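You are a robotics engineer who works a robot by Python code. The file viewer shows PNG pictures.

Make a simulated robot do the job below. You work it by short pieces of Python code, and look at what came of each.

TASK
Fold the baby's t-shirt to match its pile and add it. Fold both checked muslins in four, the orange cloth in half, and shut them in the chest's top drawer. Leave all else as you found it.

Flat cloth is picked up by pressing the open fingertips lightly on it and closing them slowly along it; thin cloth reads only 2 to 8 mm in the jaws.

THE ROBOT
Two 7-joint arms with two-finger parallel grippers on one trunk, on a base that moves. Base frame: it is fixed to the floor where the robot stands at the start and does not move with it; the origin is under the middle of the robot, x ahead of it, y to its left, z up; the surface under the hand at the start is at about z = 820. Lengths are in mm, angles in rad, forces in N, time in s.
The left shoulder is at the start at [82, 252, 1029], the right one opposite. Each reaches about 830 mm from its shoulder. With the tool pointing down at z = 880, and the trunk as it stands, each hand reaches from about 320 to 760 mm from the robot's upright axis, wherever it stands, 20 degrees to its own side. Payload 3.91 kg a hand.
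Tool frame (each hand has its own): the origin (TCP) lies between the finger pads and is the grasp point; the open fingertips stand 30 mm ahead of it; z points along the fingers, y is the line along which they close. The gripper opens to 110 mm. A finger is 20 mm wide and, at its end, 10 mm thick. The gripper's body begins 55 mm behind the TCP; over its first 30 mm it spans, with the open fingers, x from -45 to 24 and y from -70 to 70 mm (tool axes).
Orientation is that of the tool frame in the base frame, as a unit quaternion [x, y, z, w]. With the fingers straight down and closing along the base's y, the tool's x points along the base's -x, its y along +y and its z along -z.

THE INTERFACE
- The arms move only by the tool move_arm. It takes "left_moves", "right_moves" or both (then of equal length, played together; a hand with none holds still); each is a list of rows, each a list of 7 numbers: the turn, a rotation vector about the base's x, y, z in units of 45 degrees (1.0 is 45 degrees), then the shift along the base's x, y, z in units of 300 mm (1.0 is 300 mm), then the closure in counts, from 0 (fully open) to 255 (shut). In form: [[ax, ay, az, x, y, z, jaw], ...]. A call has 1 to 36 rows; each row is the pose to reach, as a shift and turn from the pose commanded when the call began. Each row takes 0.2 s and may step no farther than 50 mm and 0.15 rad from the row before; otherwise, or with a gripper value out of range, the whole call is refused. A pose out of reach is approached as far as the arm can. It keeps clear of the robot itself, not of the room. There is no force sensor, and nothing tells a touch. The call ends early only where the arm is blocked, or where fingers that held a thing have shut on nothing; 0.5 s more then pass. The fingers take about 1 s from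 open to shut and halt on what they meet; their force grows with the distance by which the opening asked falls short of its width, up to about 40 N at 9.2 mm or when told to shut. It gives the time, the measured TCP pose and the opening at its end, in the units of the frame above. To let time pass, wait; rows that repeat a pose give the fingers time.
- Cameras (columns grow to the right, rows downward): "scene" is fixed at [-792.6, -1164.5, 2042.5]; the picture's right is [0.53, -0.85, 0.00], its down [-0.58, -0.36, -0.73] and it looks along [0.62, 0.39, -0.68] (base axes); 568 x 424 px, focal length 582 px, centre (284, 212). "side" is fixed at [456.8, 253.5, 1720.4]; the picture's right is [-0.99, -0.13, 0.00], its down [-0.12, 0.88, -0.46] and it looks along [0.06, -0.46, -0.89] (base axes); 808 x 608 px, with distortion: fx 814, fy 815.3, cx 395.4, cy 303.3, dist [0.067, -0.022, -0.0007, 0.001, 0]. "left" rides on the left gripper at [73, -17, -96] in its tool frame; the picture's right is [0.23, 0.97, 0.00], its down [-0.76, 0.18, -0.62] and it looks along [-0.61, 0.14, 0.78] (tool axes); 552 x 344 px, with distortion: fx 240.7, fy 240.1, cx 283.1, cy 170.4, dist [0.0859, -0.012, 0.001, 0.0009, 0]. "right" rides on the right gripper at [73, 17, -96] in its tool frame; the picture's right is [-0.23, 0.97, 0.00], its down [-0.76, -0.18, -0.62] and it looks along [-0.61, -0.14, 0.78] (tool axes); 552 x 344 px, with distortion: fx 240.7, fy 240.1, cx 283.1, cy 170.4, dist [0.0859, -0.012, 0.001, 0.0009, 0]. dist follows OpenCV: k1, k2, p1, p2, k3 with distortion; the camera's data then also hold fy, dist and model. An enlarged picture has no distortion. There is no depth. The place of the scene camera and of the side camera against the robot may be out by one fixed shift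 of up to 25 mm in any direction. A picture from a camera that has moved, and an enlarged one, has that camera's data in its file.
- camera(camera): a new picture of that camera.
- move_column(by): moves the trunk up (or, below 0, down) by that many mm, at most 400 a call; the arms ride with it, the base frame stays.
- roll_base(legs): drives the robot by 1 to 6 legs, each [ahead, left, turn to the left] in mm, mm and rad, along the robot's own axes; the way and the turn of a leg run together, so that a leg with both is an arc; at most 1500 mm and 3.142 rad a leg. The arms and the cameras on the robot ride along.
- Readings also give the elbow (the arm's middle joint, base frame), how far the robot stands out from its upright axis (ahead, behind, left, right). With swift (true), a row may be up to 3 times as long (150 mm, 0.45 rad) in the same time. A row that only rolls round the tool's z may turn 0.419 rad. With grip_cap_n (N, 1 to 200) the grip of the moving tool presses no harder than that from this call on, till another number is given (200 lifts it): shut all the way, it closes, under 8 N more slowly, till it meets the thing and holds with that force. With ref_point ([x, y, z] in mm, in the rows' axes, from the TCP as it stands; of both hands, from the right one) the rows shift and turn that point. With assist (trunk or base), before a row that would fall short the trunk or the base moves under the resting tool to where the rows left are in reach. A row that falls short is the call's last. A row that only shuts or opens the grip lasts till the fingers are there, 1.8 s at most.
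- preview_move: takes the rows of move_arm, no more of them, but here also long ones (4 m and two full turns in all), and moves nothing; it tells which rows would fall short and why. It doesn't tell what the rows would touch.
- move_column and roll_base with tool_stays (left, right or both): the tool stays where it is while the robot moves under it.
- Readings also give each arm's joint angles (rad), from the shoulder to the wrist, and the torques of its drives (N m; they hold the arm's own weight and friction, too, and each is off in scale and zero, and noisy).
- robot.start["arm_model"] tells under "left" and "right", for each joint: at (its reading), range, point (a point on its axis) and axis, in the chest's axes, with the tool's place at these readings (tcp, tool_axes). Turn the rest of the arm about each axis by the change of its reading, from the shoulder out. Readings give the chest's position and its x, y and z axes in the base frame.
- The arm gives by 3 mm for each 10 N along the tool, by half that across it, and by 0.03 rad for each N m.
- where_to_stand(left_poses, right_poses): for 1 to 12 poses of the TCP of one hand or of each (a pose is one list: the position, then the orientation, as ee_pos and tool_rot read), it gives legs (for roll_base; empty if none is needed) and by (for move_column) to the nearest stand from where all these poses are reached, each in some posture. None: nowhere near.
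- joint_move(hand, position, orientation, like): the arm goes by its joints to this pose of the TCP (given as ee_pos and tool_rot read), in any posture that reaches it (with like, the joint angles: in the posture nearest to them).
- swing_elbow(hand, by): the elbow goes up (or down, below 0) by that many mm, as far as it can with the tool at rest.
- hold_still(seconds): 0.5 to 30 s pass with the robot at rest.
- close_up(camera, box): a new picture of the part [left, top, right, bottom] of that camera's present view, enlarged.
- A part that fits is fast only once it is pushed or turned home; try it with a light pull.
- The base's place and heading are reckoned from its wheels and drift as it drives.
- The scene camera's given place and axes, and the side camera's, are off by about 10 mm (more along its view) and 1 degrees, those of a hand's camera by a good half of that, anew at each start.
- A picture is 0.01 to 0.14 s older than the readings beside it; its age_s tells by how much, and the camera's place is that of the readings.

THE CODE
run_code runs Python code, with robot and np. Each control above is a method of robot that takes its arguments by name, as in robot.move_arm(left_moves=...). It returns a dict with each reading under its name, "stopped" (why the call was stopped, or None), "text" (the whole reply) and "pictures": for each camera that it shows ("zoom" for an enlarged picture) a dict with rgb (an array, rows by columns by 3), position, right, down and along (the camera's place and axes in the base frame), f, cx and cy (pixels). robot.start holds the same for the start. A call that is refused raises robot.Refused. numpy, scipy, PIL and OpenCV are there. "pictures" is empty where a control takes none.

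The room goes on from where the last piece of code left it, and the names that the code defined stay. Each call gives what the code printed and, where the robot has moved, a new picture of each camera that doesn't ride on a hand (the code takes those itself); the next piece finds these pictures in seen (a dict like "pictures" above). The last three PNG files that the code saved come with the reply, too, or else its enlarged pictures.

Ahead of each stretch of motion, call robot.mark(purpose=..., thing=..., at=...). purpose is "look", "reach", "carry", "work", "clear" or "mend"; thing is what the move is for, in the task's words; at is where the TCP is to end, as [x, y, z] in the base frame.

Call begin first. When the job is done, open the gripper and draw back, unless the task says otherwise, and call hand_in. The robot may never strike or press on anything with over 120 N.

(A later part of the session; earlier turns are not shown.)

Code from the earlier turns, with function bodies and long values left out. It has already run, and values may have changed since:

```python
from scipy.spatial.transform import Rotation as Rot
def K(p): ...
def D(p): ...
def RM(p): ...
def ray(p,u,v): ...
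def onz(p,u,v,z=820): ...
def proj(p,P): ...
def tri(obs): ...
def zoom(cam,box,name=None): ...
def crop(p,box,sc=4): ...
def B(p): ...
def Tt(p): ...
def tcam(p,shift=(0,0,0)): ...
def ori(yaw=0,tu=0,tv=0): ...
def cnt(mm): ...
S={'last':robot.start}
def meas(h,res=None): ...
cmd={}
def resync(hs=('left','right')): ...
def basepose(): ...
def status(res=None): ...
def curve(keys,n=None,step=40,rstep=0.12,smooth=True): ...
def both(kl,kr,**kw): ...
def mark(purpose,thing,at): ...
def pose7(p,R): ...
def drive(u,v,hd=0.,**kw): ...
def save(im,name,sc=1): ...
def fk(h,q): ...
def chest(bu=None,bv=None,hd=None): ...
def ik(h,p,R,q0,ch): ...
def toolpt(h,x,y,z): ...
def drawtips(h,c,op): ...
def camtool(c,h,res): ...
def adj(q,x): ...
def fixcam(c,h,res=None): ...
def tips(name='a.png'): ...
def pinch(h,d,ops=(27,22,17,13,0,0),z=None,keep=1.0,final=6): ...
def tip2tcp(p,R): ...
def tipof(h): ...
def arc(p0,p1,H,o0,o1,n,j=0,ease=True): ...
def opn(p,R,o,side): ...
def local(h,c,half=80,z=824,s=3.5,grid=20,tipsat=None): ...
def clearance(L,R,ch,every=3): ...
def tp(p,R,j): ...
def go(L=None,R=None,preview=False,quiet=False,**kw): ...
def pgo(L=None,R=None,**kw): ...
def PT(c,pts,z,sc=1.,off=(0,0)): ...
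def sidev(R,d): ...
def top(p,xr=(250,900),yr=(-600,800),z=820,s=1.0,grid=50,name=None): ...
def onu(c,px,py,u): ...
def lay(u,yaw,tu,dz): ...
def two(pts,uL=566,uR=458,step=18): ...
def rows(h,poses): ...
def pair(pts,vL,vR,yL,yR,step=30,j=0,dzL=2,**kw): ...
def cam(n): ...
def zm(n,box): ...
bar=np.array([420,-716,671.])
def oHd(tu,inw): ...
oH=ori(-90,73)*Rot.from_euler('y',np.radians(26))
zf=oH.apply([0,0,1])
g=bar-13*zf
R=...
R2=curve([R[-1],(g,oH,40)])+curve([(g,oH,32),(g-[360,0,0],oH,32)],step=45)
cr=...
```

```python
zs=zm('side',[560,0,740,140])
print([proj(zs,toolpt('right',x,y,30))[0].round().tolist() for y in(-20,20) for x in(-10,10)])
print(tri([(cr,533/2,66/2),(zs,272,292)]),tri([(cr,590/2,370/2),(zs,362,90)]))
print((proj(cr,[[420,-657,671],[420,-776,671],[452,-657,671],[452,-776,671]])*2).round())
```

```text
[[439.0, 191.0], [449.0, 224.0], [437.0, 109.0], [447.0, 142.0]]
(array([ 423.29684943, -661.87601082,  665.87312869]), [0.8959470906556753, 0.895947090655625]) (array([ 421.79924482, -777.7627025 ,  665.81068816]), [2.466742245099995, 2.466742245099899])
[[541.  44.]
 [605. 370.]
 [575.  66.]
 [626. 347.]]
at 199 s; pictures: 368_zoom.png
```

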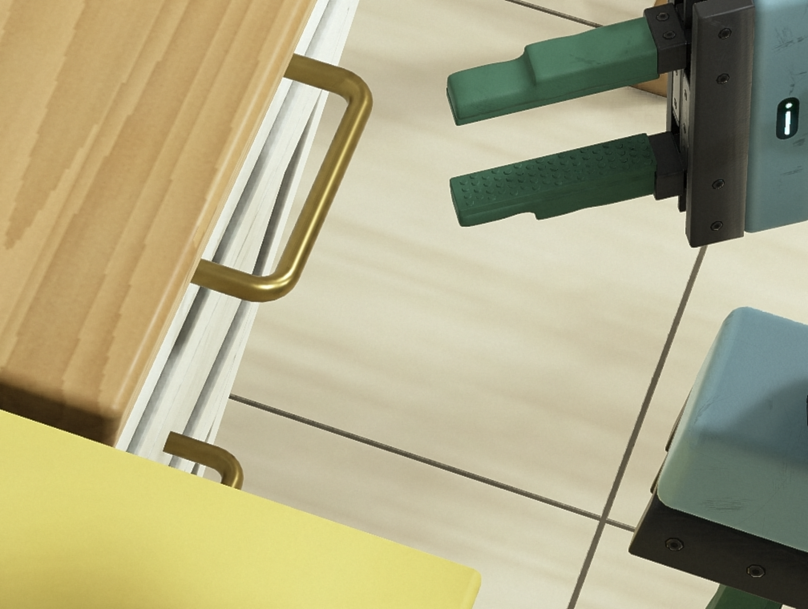

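```python
bar=np.array([425,-716,666.]); g=bar-13*zf
R=curve([cmd['right'],(g-25*zf,oH,36),(g,oH,30)],step=25)+[(g,oH,0)]
if pgo(None,R):
    print(S['last']['right_joint torques'])
    if 6<S['last']['right_opening']<16:
        mark('work',"chest's top drawer",g-[290,0,0])
        R=[(g-[d,0,0],oH,0) for d in(8,25,50,80,115,150,185,220,250,275,290)]
        pgo(None,R); print(S['last']['right_joint torques'])
```

```text
every row is in reach
left pos [ 242.4 -299.2  944.5] err [ 0.5  0.4 -0.3] rerr 0.003 z [ 0.01 -0.   -1.  ] x [ 0.  1. -0.] open 26.5 q [ 2.39  0.57 -1.59  1.57  1.76 -1.67 -0.57] elb [  53.  -57. 1098.]
right pos [ 412.3 -721.   664. ] err [-1.5  0.7 -5.4] rerr 0.011 z [ 0.86  0.44 -0.27] x [-0.42  0.9   0.13] open 9.8 q [ 1.44  0.63 -1.26  1.04 -2.44 -0.14 -1.03] elb [ -15. -890.  850.]
t 200.1 base [-319. -466.] -0.003 chest z 1042.7 stopped None
[24.35, 4.79, 12.69, 5.84, 0.27, -2.45, 0.0]
every row is in reach
left pos [ 243.1 -299.   944.1] err [ 1.3  0.6 -0.7] rerr 0.004 z [ 0. -0. -1.] x [ 0.  1. -0.] open 26.5 q [ 2.39  0.57 -1.59  1.57  1.76 -1.67 -0.57] elb [  53.  -57. 1098.]
right pos [ 125.5 -720.6  664.9] err [ 1.6  1.1 -4.5] rerr 0.014 z [ 0.86  0.43 -0.27] x [-0.41  0.9   0.13] open 9.8 q [ 0.16  0.66 -0.18  2.06 -2.45  0.17 -1.64] elb [-320. -915.  778.]
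t 202.7 base [-319. -466.] -0.003 chest z 1043.2 stopped None
[7.07, 6.37, 11.24, 16.24, 0.06, -3.86, 0.07]
at 203 s; pictures: scene, side
```

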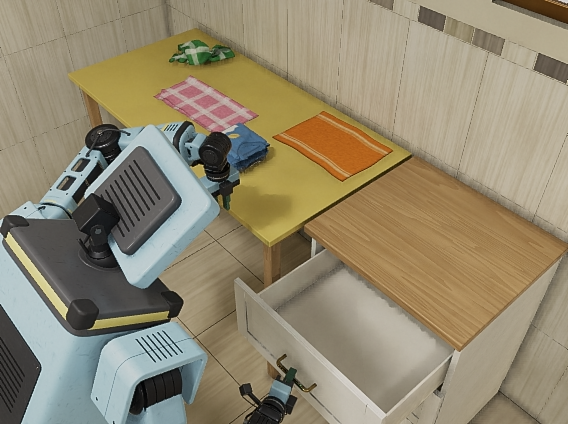

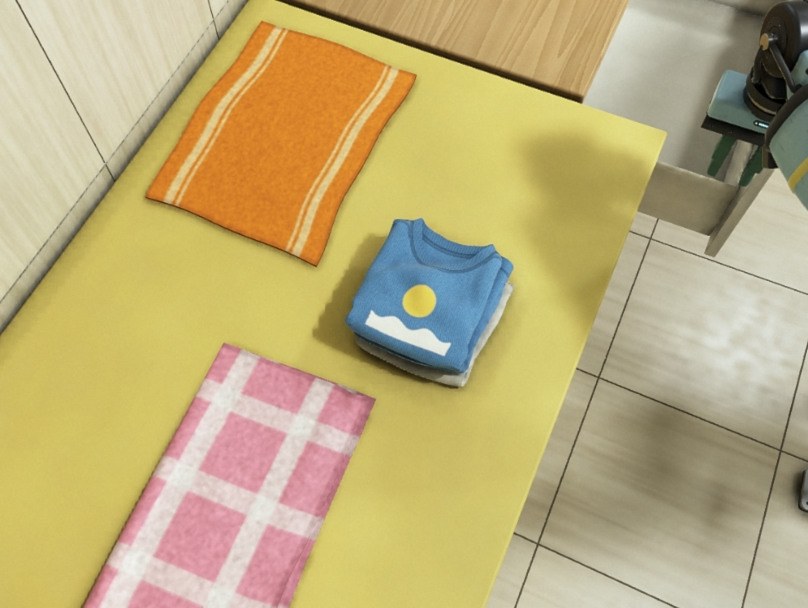

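```python
g2=g-[0,0,5]
for d in(315,340,365):
    mark('work',"chest's top drawer",g2-[d,0,0])
    ok=go(None,[(g2-[d-12,0,0],oH,0),(g2-[d,0,0],oH,0)],quiet=True)
    e=meas('right')[0]-cmd['right'][0]; print(d,e.round(1),S['last']['right_opening'],S['last']['right_joint torques'])
    if not ok or e[0]>4: break
status()
save(zm('scene',[220,235,470,424]),'a.png',2)
```

```text
315 [ 2.3  1.5 -0. ] 9.8 [4.04, 8.63, 7.55, 12.04, 0.57, -2.56, 0.31]
340 [1.5 1.8 0.1] 9.8 [2.64, 7.47, 7.19, 11.98, 0.38, -2.35, 0.28]
365 [2.  1.8 0.1] 9.8 [1.47, 6.92, 7.1, 12.16, 0.35, -2.24, 0.26]
left pos [ 242.7 -298.8  944.2] err [ 0.9  0.8 -0.6] rerr 0.003 z [ 0.01 -0.   -1.  ] x [ 0.  1. -0.] open 26.5 q [ 2.39  0.57 -1.59  1.57  1.76 -1.67 -0.57] elb [  53.  -57. 1098.]
right pos [  50.8 -719.9  664.5] err [2.  1.8 0.1] rerr 0.003 z [ 0.86  0.44 -0.26] x [-0.42  0.9   0.13] open 9.8 q [-0.1   0.68 -0.12  2.17 -2.48  0.03 -1.68] elb [-380. -922.  813.]
t 205.0 base [-319. -466.] -0.003 chest z 1043.3 stopped None
at 205 s; pictures: scene, side, a.png
```

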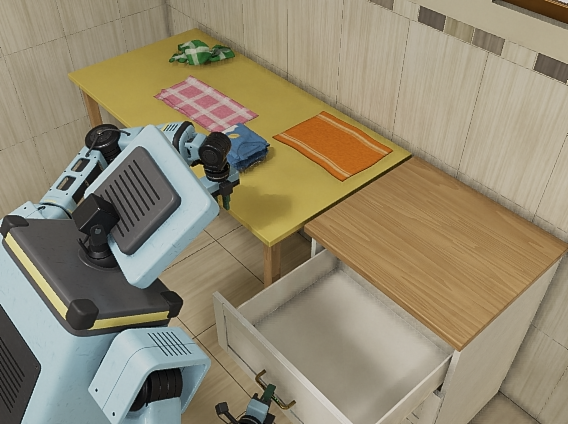

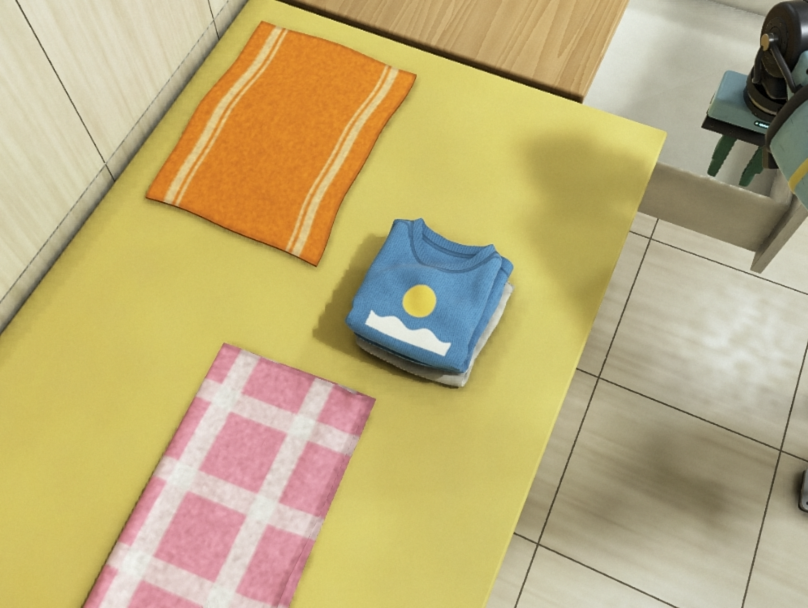

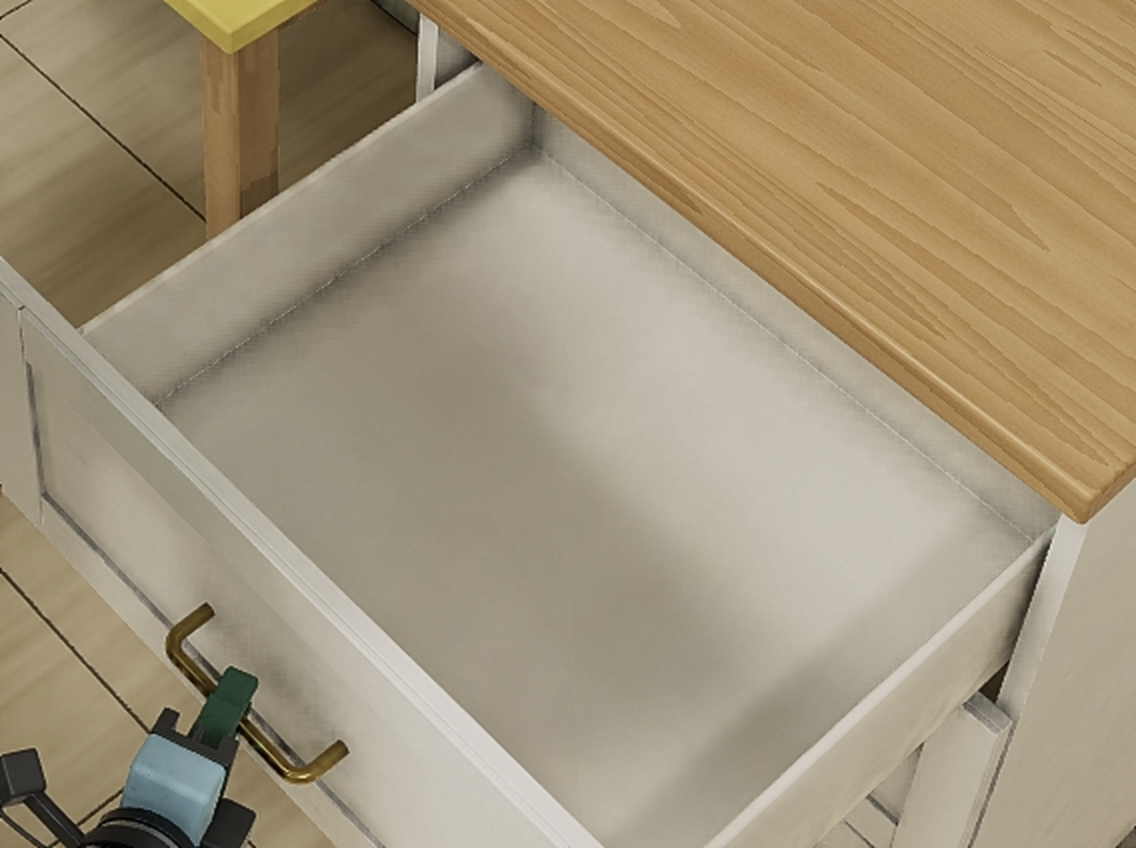

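```python
zd=zm('scene',[220,235,470,424]); zs=zm('side',[580,0,808,280]); save(zs,'a.png')
def vz(o1,o2):
    A=[];b=[]
    for c,px,py in(o1,o2):
        d=ray(c,px,py); n=np.array([d[2],-d[1]]); n/=np.linalg.norm(n); A.append(n); b.append(n@c['position'][1:])
    return np.linalg.solve(A,b)
def onv(c,px,py,v):
    d=ray(c,px,py);o=c['position'];return (o+d*(v-o[1])/d[1]).round()
cs=cam('side')
w=vz((zd,285/2,198/2),(cs,700,175)); print('left wall top inner',w)
print('floor',onv(zd,535/2,148/2,w[0]),onv(zd,160/2,405/2,w[0]))
zf_=onv(zd,535/2,148/2,w[0])[2]
print('right wall top',onz(zd,712/2,843/2,w[1]).round(),onz(zd,1050/2,532/2,w[1]).round(),'floor back right',onz(zd,1030/2,540/2,zf_).round())
print('front top',onz(zd,83/2,335/2,795).round(),onz(zd,600/2,845/2,795).round(), 'side: right wall floor',onz(cs,700,5,zf_).round())
```

```text
left wall top inner [-467.26626454  704.72252182]
floor [ 571. -467.  566.] [ 208. -467.  578.]
right wall top [ 194. -959.  705.] [ 490. -962.  705.] floor back right [ 570. -921.  566.]
front top [ 112. -524.  795.] [ 109. -947.  795.] side: right wall floor [ 335. -975.  566.]
at 205 s; pictures: a.png
```

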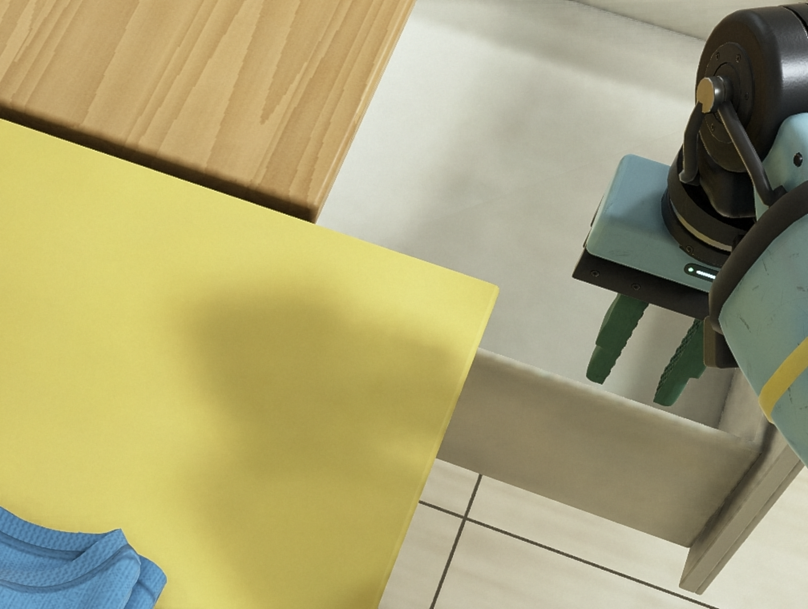

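```python
p=cmd['right'][0]
R=[(p,oH,34),(p-20*zf,oH,40),(p-48*zf,oH,40)]
R+=curve([R[-1],([0,-770,760],Rot.from_euler('z',np.radians(20))*ori(-90,52),44),([30,-730,900],ori(-100,25),48),([110,-640,950],ori(-125,14),50)],step=42,rstep=.14)
L=curve([cmd['left'],([270,-330,950],ori(-150,-3),50)],n=len(R))
mark('clear',"chest's top drawer",R[-1][0])
pgo(L,R)
```

```text
right hand would fall short: row 5, 6, 7, 8, 9, 10, 11, 12, 13, 14, 15 (row 5: joint 4 at its end (1 is at the shoulder); short by 3.0 mm and 0.017 rad; another posture of the arm reaches the last pose; with assist the robot looks for a place from which the rows are in reach)
at 205 s; pictures: scene, side
```

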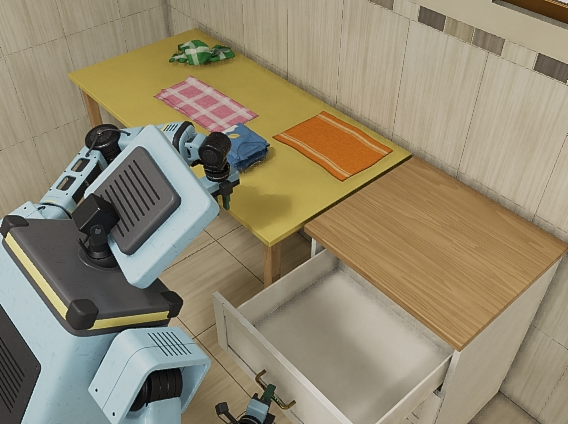

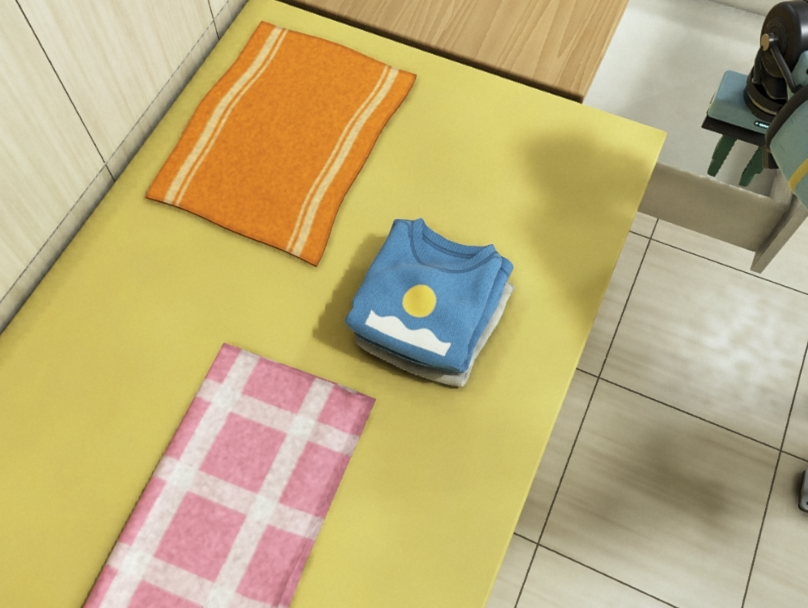

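```python
R=[(p,oH,34),(p-18*zf,oH,40),(p-36*zf,oH,40)]
R+=curve([R[-1],([15,-775,690],Rot.from_euler('z',np.radians(22))*ori(-90,48),44),([22,-800,770],ori(-85,15),46),([50,-760,880],ori(-105,2),48),([110,-640,950],ori(-135,10),50)],step=42,rstep=.14)
L=curve([cmd['left'],([270,-330,950],ori(-150,-3),50)],n=len(R))
pgo(L,R)
```

```text
right hand would fall short: row 8, 9, 10, 11, 12, 13, 14, 15, 16, 17, 18 (row 8: joint 4 at its end (1 is at the shoulder); short by 10.0 mm and 0.105 rad; another posture of the arm reaches the last pose; with assist the robot looks for a place from which the rows are in reach)
at 205 s; pictures: scene, side
```

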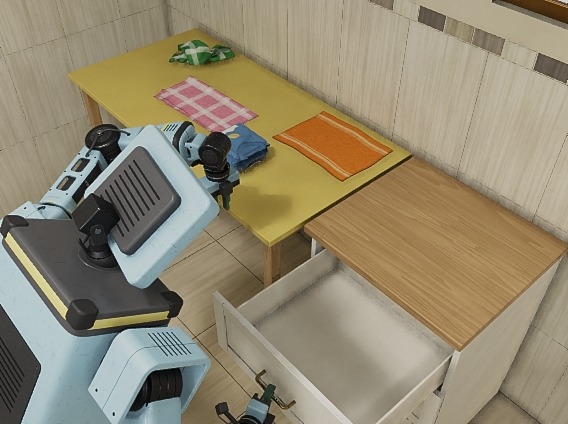

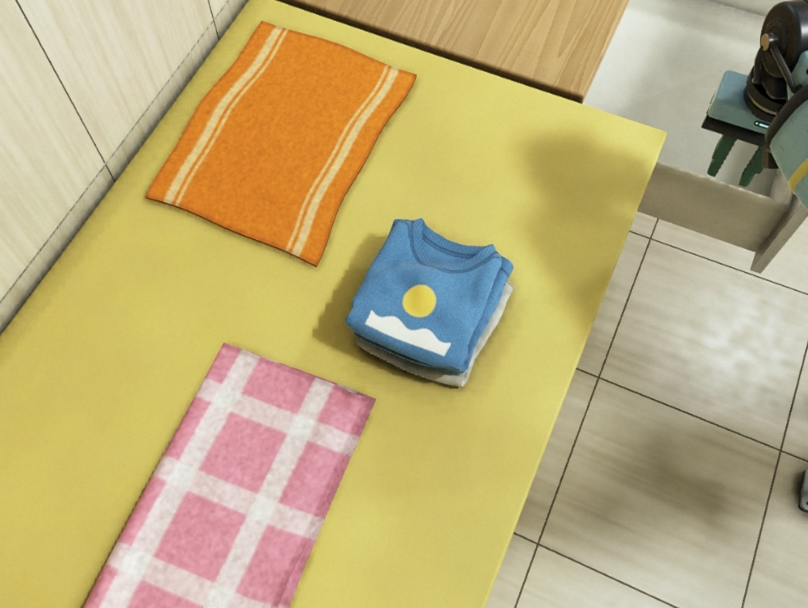

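```python
R=[(p,oH,34),(p-22*zf,oH,40),(p-50*zf,oH,44)]
mark('clear',"chest's top drawer",R[-1][0])
if pgo(None,R,quiet=True):
    mark('reach','pink checked muslin',[532,297,852])
    drive(-350,-40,0)
    b,_=basepose(); bb=np.r_[b,0]
    R=curve([cmd['right'],(bb+[400,-260,760],Rot.from_euler('z',np.radians(10))*ori(-90,42),46),(bb+[440,-160,900],ori(-130,18),48),(bb+[450,-30,950],ori(-175,12),50)],step=42,rstep=.14)
    L=curve([cmd['left'],(bb+[605,20,950],ori(-175,-3),50)],n=len(R))
    pgo(L,R)
```

```text
every row is in reach
left pos [209.3 122.8 944.4] err [0. 0. 0.] rerr 0.000 z [ 0.01 -0.   -1.  ] x [ 0.  1. -0.] open 26.5 q [ 2.39  0.57 -1.59  1.57  1.76 -1.67 -0.57] elb [  19.  364. 1098.]
right pos [ -25.6 -322.   677.1] err [0. 0. 0.] rerr 0.000 z [ 0.86  0.44 -0.26] x [-0.42  0.9   0.13] open 43.8 q [-0.32  0.77 -0.02  2.24 -2.46 -0.11 -1.66] elb [-438. -527.  862.]
t 210.5 base [-348.  -44.] 0.006 chest z 1043.4 stopped None
right hand would fall short: row 3, 4, 5, 6, 7, 8, 9, 10, 11, 12, 13, 14, 15, 16, 17 (row 3: joint 4 at its end (1 is at the shoulder); short by 9.0 mm and 0.052 rad; another posture of the arm reaches the last pose; with assist the robot looks for a place from which the rows are in reach)
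at 211 s; pictures: scene, side
```

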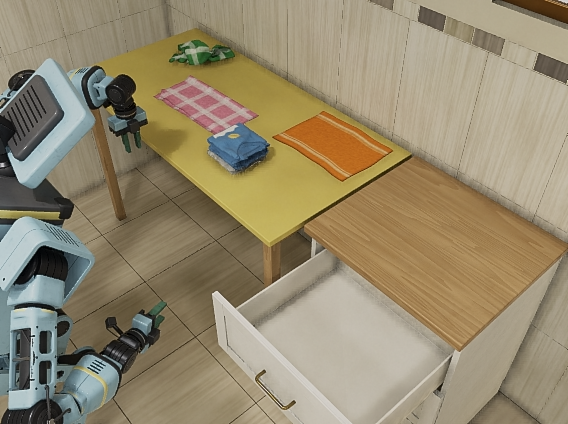

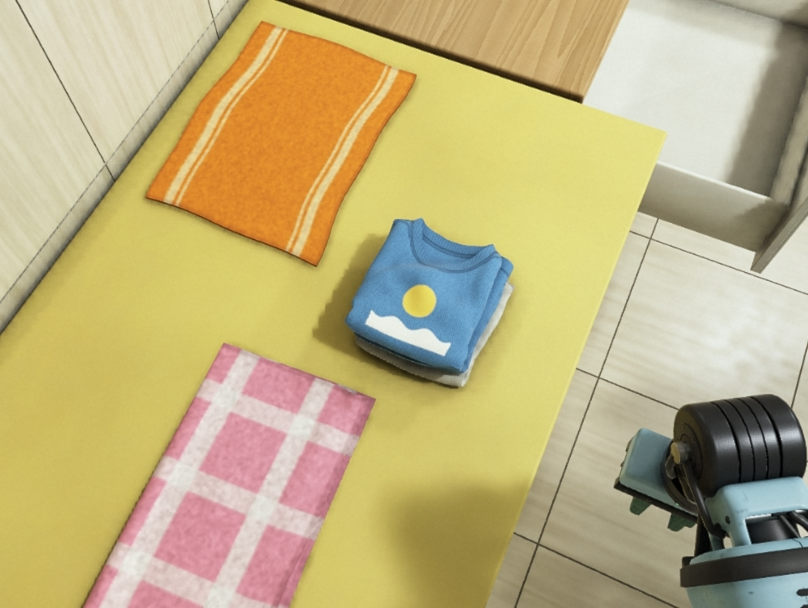

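```python
R=curve([cmd['right'],(bb+[470,-250,720],Rot.from_euler('z',np.radians(5))*ori(-90,45),46),(bb+[500,-170,870],ori(-130,18),48),(bb+[465,-30,950],ori(-175,12),50)],step=42,rstep=.14)
L=curve([cmd['left'],(bb+[620,20,950],ori(-175,-3),50)],n=len(R))
pgo(L,R)
```

```text
right hand would fall short: row 4, 5, 6, 7, 8, 9, 10, 11, 12, 13, 14, 15, 16, 17 (row 4: joint 5 at its end (1 is at the shoulder); short by 12.0 mm and 0.052 rad; another posture of the arm reaches the last pose; with assist the robot looks for a place from which the rows are in reach)
at 211 s; pictures: scene, side
```

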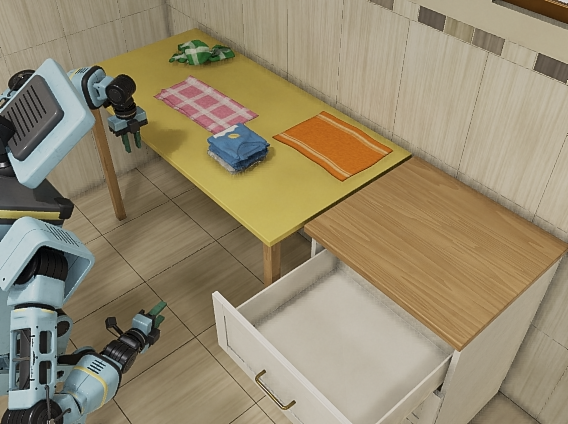

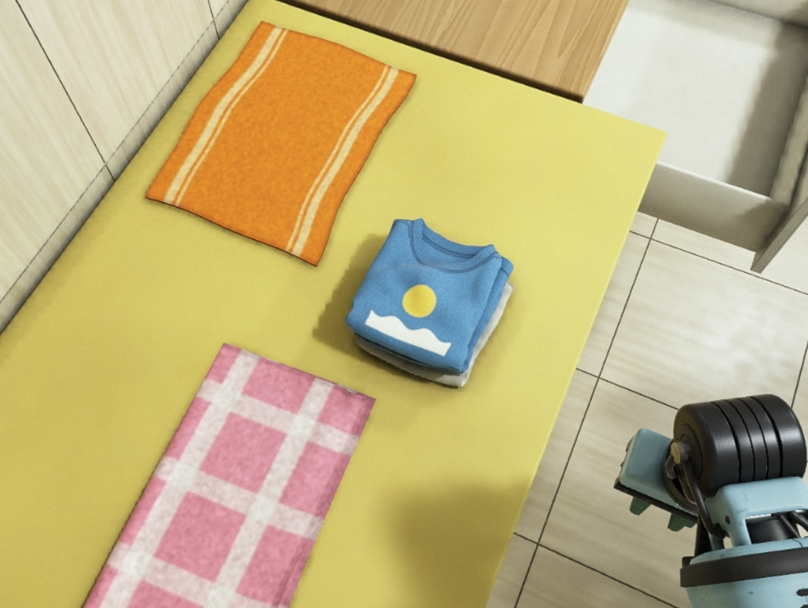

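```python
ch=chest(); tgt=(bb+[465,-30,950],ori(-175,12))
q1,e=ik('right',*tgt,np.array([2.45,0.2,-1.6,1.8,-1.5,1.6,1.4]),ch); print(q1.round(2),e)
q0=np.array(S['last']['right_joint angles'])
for s_ in np.linspace(0,1,9):
    t,Rm,pts=fk('right',q0+(q1-q0)*s_); print(round(s_,2),(ch[0]+ch[1]@t).round(),'wrist',(ch[0]+ch[1]@pts[5]).round(),'elbow',(ch[0]+ch[1]@pts[3]).round())
print(cmd['left'][0])
```

```text
[ 2.46  0.35 -1.57  1.9  -1.49  1.57  1.46] 0.0003167761326161523
0.0 [ -26. -322.  677.] wrist [-189. -406.  727.] elbow [-438. -527.  862.]
0.12 [  36. -261.  681.] wrist [-117. -363.  728.] elbow [-379. -509.  801.]
0.25 [  86. -185.  710.] wrist [ -45. -316.  753.] elbow [-299. -491.  763.]
0.38 [ 114. -108.  756.] wrist [  18. -266.  801.] elbow [-207. -472.  755.]
0.5 [118. -45. 803.] wrist [  65. -217.  865.] elbow [-114. -453.  781.]
0.62 [108.  -7. 841.] wrist [  91. -170.  938.] elbow [ -34. -434.  837.]
0.75 [ 99.  -1. 869.] wrist [  98. -130. 1009.] elbow [  24. -416.  920.]
0.88 [104. -26. 899.] wrist [  91.  -97. 1075.] elbow [  51. -398. 1020.]
1.0 [117. -74. 950.] wrist [  77.  -74. 1136.] elbow [  43. -381. 1125.]
[209.34499749 122.80314339 944.4       ]
at 211 s; pictures: none, as the robot has not moved
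```

```python
p7=pose7(*tgt)
res=robot.joint_move(hand='right',position=p7[:3],orientation=p7[3:],like=[float(x) for x in q1]); S['last']=res; resync(); status()
drive(75,290,0)
cl=cam('left');cr=cam('right');cs=cam('side')
save(np.concatenate([top(c,xr=(450,780),yr=(50,550),z=823,s=1.4,grid=50) for c in(cl,cr)],1),'a.png')
```

```text
left pos [209.  122.8 944.7] err [0. 0. 0.] rerr 0.000 z [ 0.01 -0.   -1.  ] x [ 0.  1. -0.] open 26.5 q [ 2.39  0.57 -1.59  1.57  1.76 -1.67 -0.57] elb [  19.  364. 1097.]
right pos [116.7 -74.2 949.6] err [0. 0. 0.] rerr 0.000 z [ 0.2   0.   -0.98] x [0.98 0.09 0.2 ] open 43.8 q [ 2.44  0.35 -1.54  1.89 -1.5   1.6   1.46] elb [  44. -380. 1118.]
t 217.2 base [-348.  -44.] 0.006 chest z 1042.3 stopped None
left pos [634.3 457.  944.5] err [0. 0. 0.] rerr 0.000 z [ 0.01 -0.   -1.  ] x [ 0.  1. -0.] open 26.5 q [ 2.39  0.57 -1.59  1.57  1.76 -1.67 -0.57] elb [ 445.  699. 1097.]
right pos [541.7 260.8 949.6] err [0. 0. 0.] rerr 0.000 z [ 0.2   0.   -0.98] x [0.98 0.09 0.2 ] open 43.8 q [ 2.44  0.35 -1.54  1.89 -1.5   1.6   1.46] elb [ 468.  -46. 1118.]
t 221.0 base [ 73. 290.] 0.002 chest z 1042.2 stopped None
at 221 s; pictures: scene, side, a.png
```

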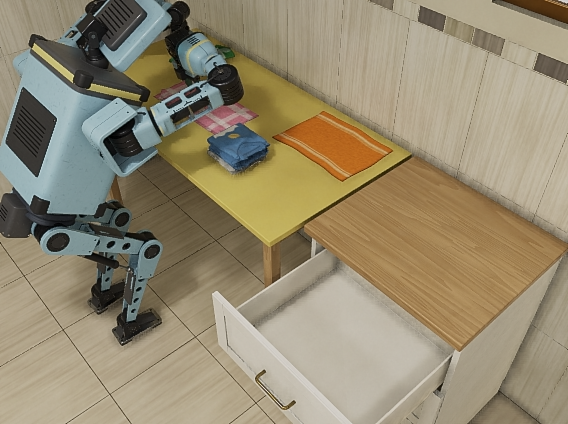

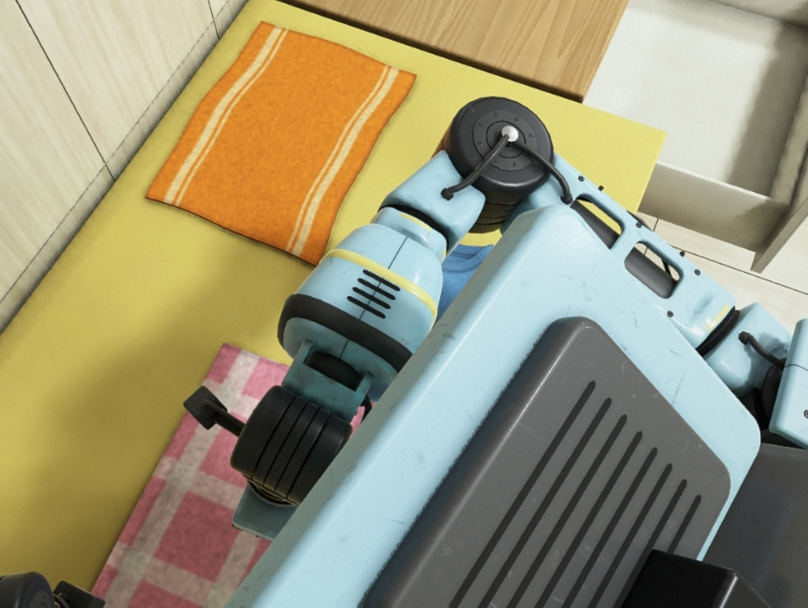

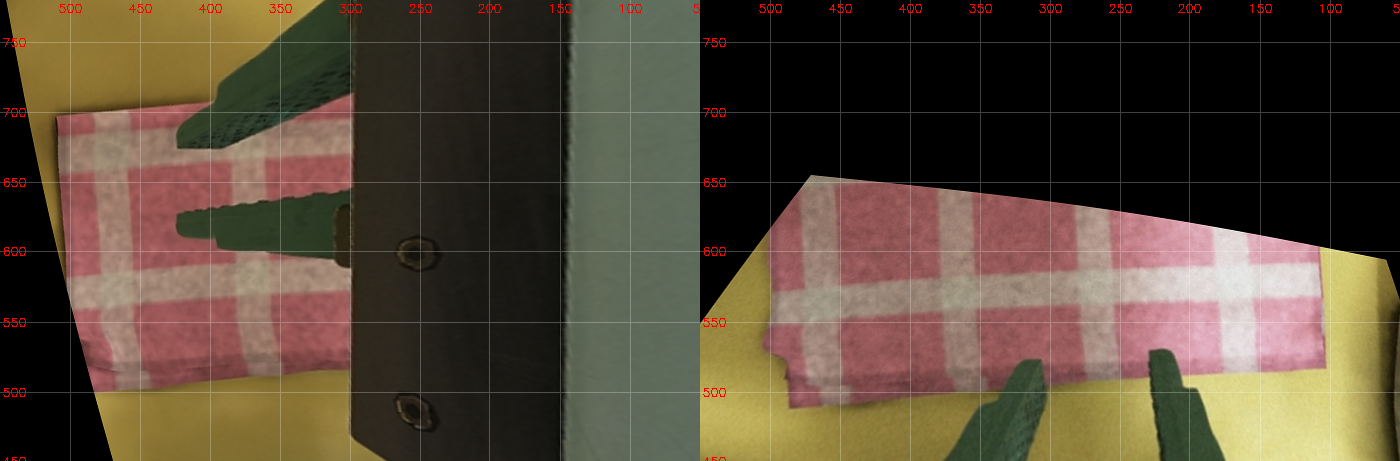

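```python
oL=ori(-176,-4);oR=ori(-176,16)
L,R=both([cmd['left'],tp([700,370,905],ori(-140,-3),44),tp([694,313,850],oL,48)],[cmd['right'],tp([532,290,890],oR,48),tp([530,301,850],oR,48)],step=35,rstep=.14)
mark('reach','pink checked muslin',[522,301,852])
if pgo(L,R):
    cl=cam('left');cr=cam('right')
    save(np.concatenate([local('left',cl,z=823,half=100,s=3),local('right',cr,z=823,half=100,s=3)],1),'a.png')
```

```text
every row is in reach
left pos [696.1 312.5 879.8] err [ 0.  -0.5 -0.1] rerr 0.004 z [-0.07  0.   -1.  ] x [ 1.    0.07 -0.07] open 47.5 q [ 2.24  0.04 -1.58  0.91  1.69 -1.66 -2.2 ] elb [ 489.  527. 1056.]
right pos [521.9 300.4 878.7] err [ 0.2 -0.6 -0.1] rerr 0.005 z [ 0.27 -0.   -0.96] x [0.96 0.07 0.27] open 46.8 q [ 2.34  0.23 -1.65  1.95 -1.7   1.52  1.66] elb [ 483.   -6. 1088.]
t 223.6 base [ 74. 290.] 0.002 chest z 1043.0 stopped None
at 224 s; pictures: scene, side, a.png
```

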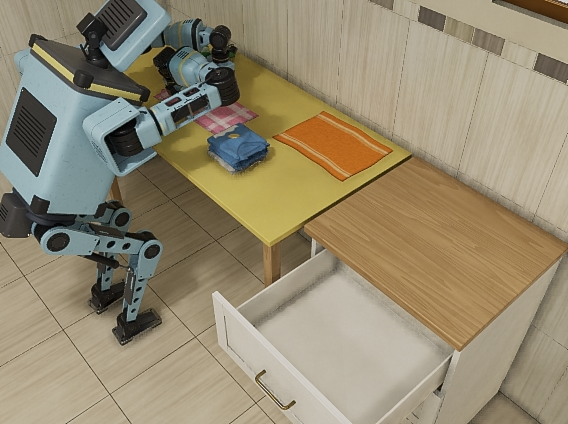

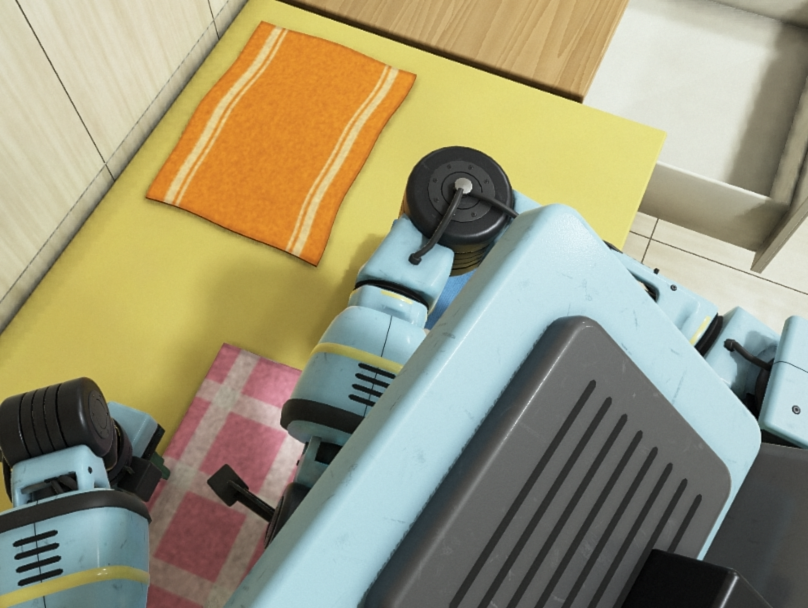

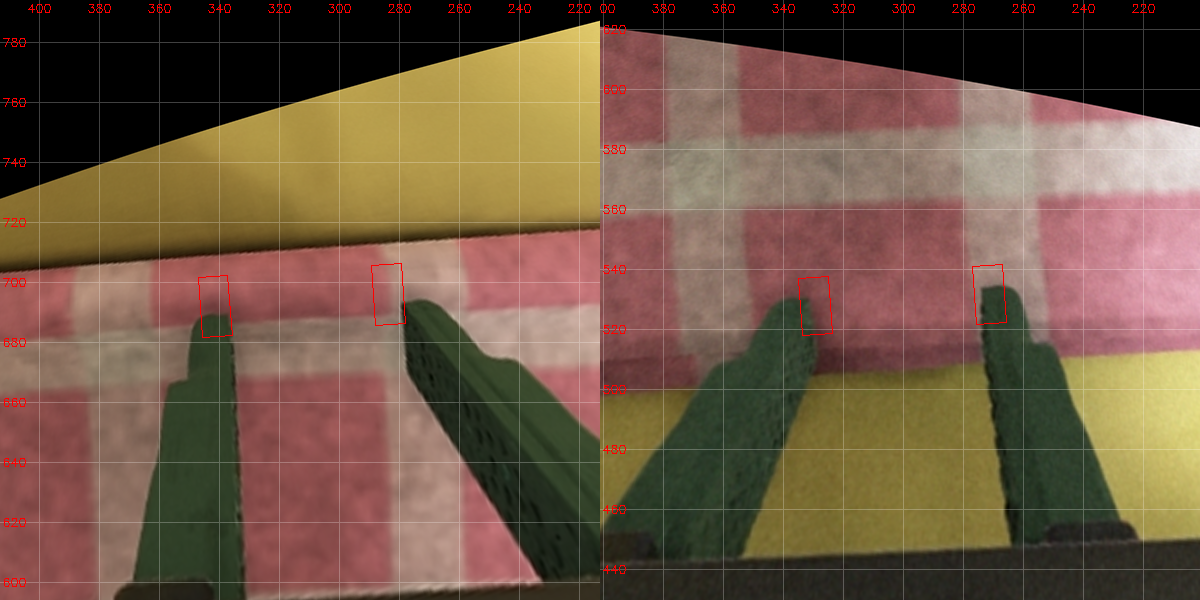

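```python
L=[tp([693,309.5,837],oL,48),tp([693,309.5,829],oL,48),tp([693,309.5,824.5],oL,48)]
R=[tp([531,302.5,836],oR,48),tp([531,302.5,828],oR,48),tp([531,302.5,823.5],oR,48)]
go(L,R)
eL=meas('left')[0][2]-cmd['left'][0][2]; eR=meas('right')[0][2]-cmd['right'][0][2]
if 1.0<eL<6 and 1.0<eR<6:
    ops=(41,34,27,20,13,0,0)
    go(pinch('left',[0,1],ops=ops,keep=0),pinch('right',[0,1],ops=ops,keep=0))
tips('a.png')
```

```text
left pos [694.2 309.2 857.3] err [-0.8 -0.3  2.9] rerr 0.003 z [-0.07  0.   -1.  ] x [ 1.    0.07 -0.07] open 47.2 q [ 2.2   0.04 -1.59  0.92  1.66 -1.62 -2.19] elb [ 489.  527. 1043.]
right pos [522.6 302.3 855.4] err [-0.1 -0.2  3.1] rerr 0.003 z [ 0.28  0.   -0.96] x [0.96 0.07 0.28] open 46.5 q [ 2.3   0.22 -1.68  1.95 -1.75  1.49  1.68] elb [ 486.   -4. 1074.]
t 224.6 base [ 74. 290.] 0.002 chest z 1042.9 stopped None
left pos [694.3 309.  857.2] err [-0.8 -0.5  2.8] rerr 0.008 z [-0.06  0.   -1.  ] x [ 1.    0.07 -0.06] open 4.0 q [ 2.2   0.04 -1.59  0.93  1.66 -1.62 -2.19] elb [ 490.  528. 1043.]
right pos [522.6 302.4 855. ] err [-0.1 -0.1  2.7] rerr 0.007 z [ 0.28  0.   -0.96] x [0.96 0.07 0.28] open 3.5 q [ 2.3   0.22 -1.69  1.96 -1.76  1.49  1.68] elb [ 486.   -4. 1074.]
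t 232.0 base [ 74. 290.] 0.002 chest z 1042.8 stopped None
at 232 s; pictures: scene, side, a.png
```

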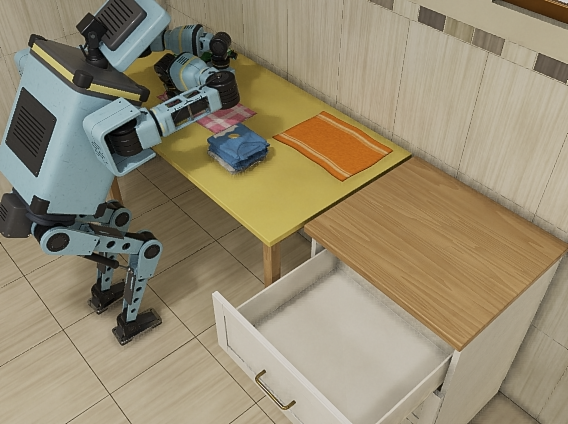

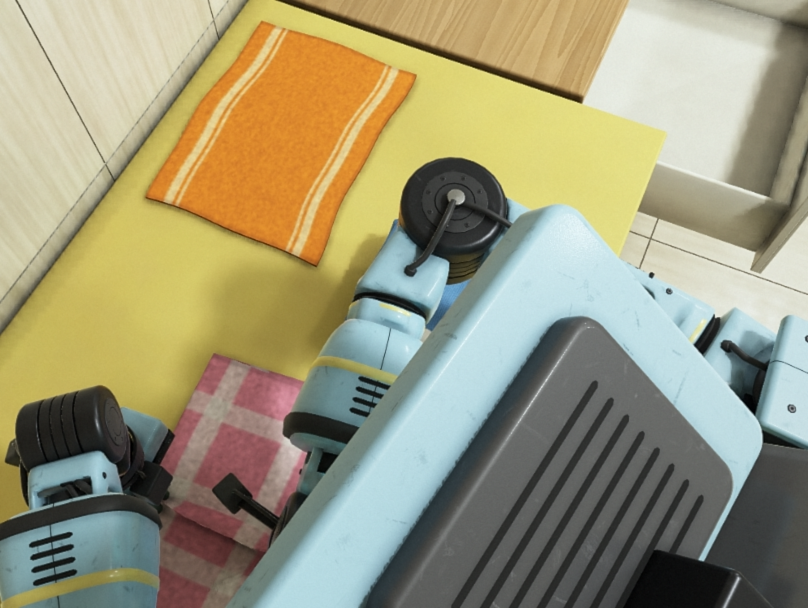

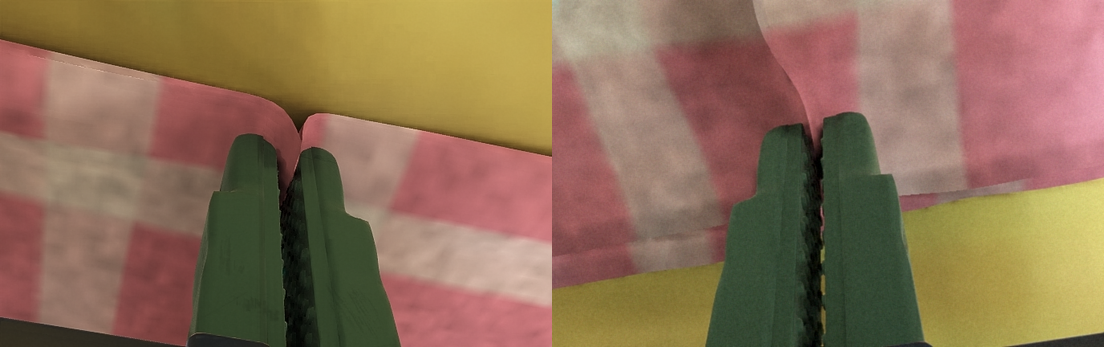

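```python
L,R=both([cmd['left'],tp([693,309.5,900],oL,0)],[cmd['right'],tp([531,302.5,898],oR,0)],step=18)
mark('work','pink checked muslin',R[-1][0]+[0,0,120])
pgo(L,R)
cl=cam('left');cr=cam('right');save(np.concatenate([cl['rgb'],cr['rgb']],1),'b.png',1.4)
save(zm('scene',[150,60,270,150]),'a.png',1.5)
```

```text
every row is in reach
left pos [694.6 309.6 930.2] err [-0.5  0.1  0.3] rerr 0.005 z [-0.07  0.   -1.  ] x [ 1.    0.07 -0.07] open 4.0 q [ 2.31  0.02 -1.55  0.87  1.72 -1.73 -2.21] elb [ 486.  520. 1081.]
right pos [522.4 302.5 927.5] err [-0.3  0.   0.7] rerr 0.004 z [ 0.28  0.   -0.96] x [0.96 0.07 0.28] open 2.5 q [ 2.42  0.23 -1.58  1.92 -1.6   1.57  1.63] elb [ 477.   -7. 1115.]
t 233.5 base [ 73. 290.] 0.002 chest z 1042.0 stopped None
at 234 s; pictures: scene, side, b.png, a.png
```

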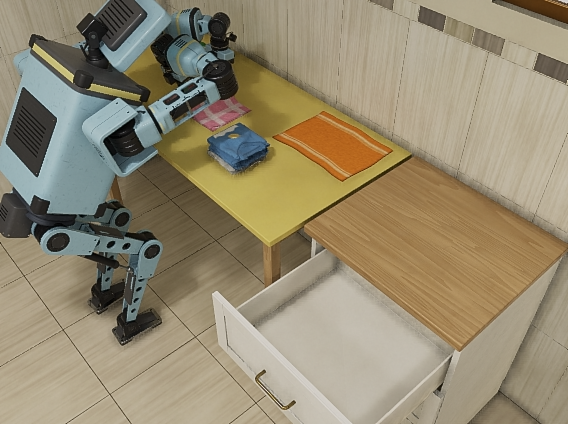

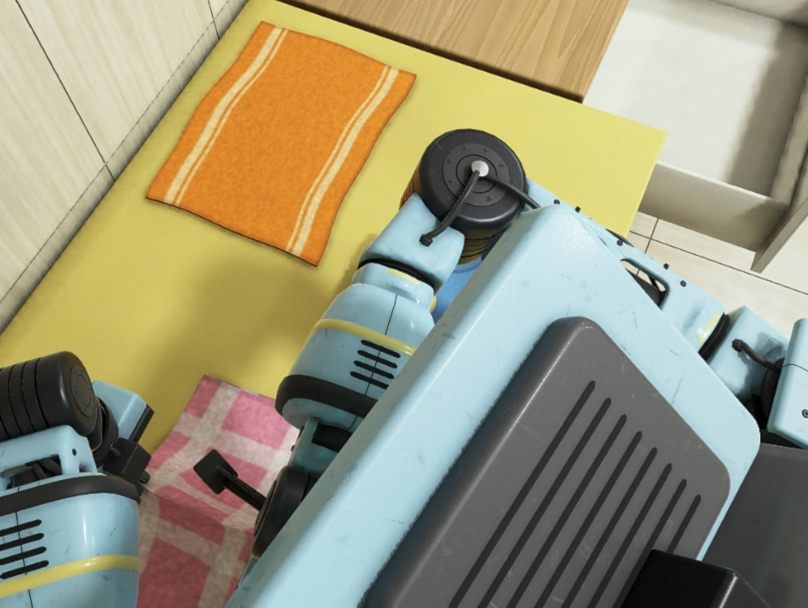

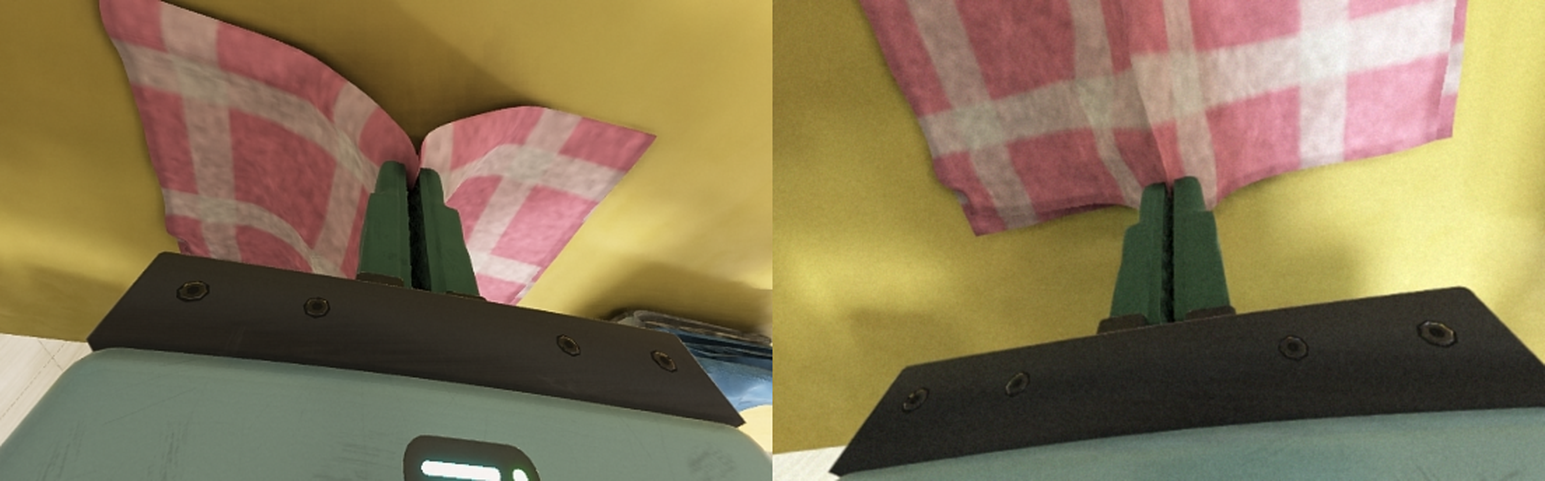

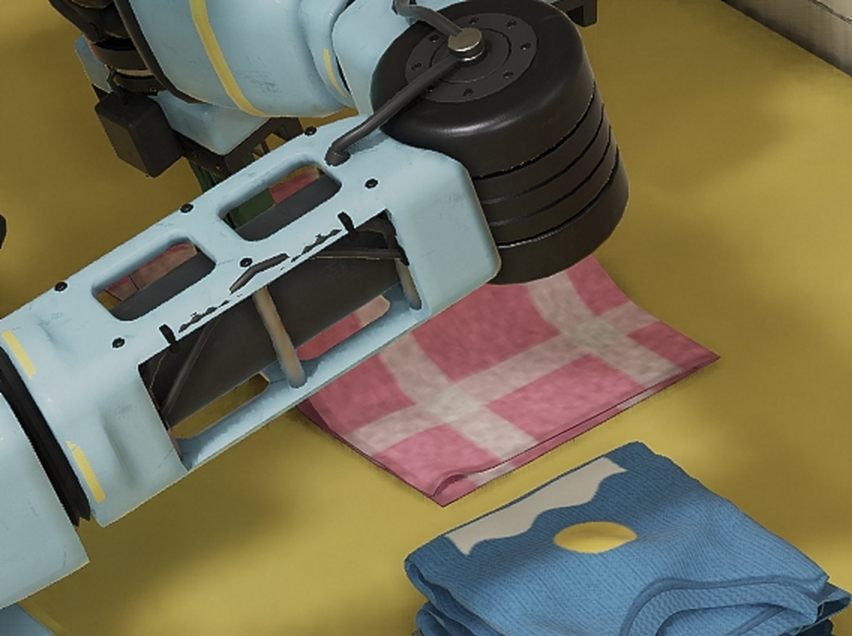

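```python
mark('mend','pink checked muslin',tip2tcp([533,302.5,826],oR))
L=[tp([693,309.5,z],oL,0) for z in(885,870,858,852)]
R=[tp([531,302.5,z],oR,0) for z in(883,868,856,850)]
R+=[tp([531,302.5,850],oR,34),tp([532,302.5,846],oR,62),tp([533,302.5,834],oR,62),tp([533,302.5,827],oR,62),tp([533,302.5,825],oR,62)]
pgo(L,R)
tips('a.png'); save(cam('right'),'b.png',2)
```

```text
every row is in reach
left pos [695.  309.4 882. ] err [-0.1 -0.1  0.1] rerr 0.005 z [-0.07  0.   -1.  ] x [ 1.    0.07 -0.07] open 4.0 q [ 2.23  0.04 -1.56  0.92  1.67 -1.67 -2.19] elb [ 489.  526. 1054.]
right pos [524.8 302.2 857.9] err [ 0.1 -0.3  4.1] rerr 0.011 z [ 0.28  0.01 -0.96] x [0.96 0.06 0.28] open 62.5 q [ 2.31  0.23 -1.68  1.95 -1.76  1.49  1.68] elb [ 485.   -5. 1074.]
t 235.8 base [ 74. 290.] 0.002 chest z 1042.1 stopped None
at 236 s; pictures: scene, side, a.png, b.png
```

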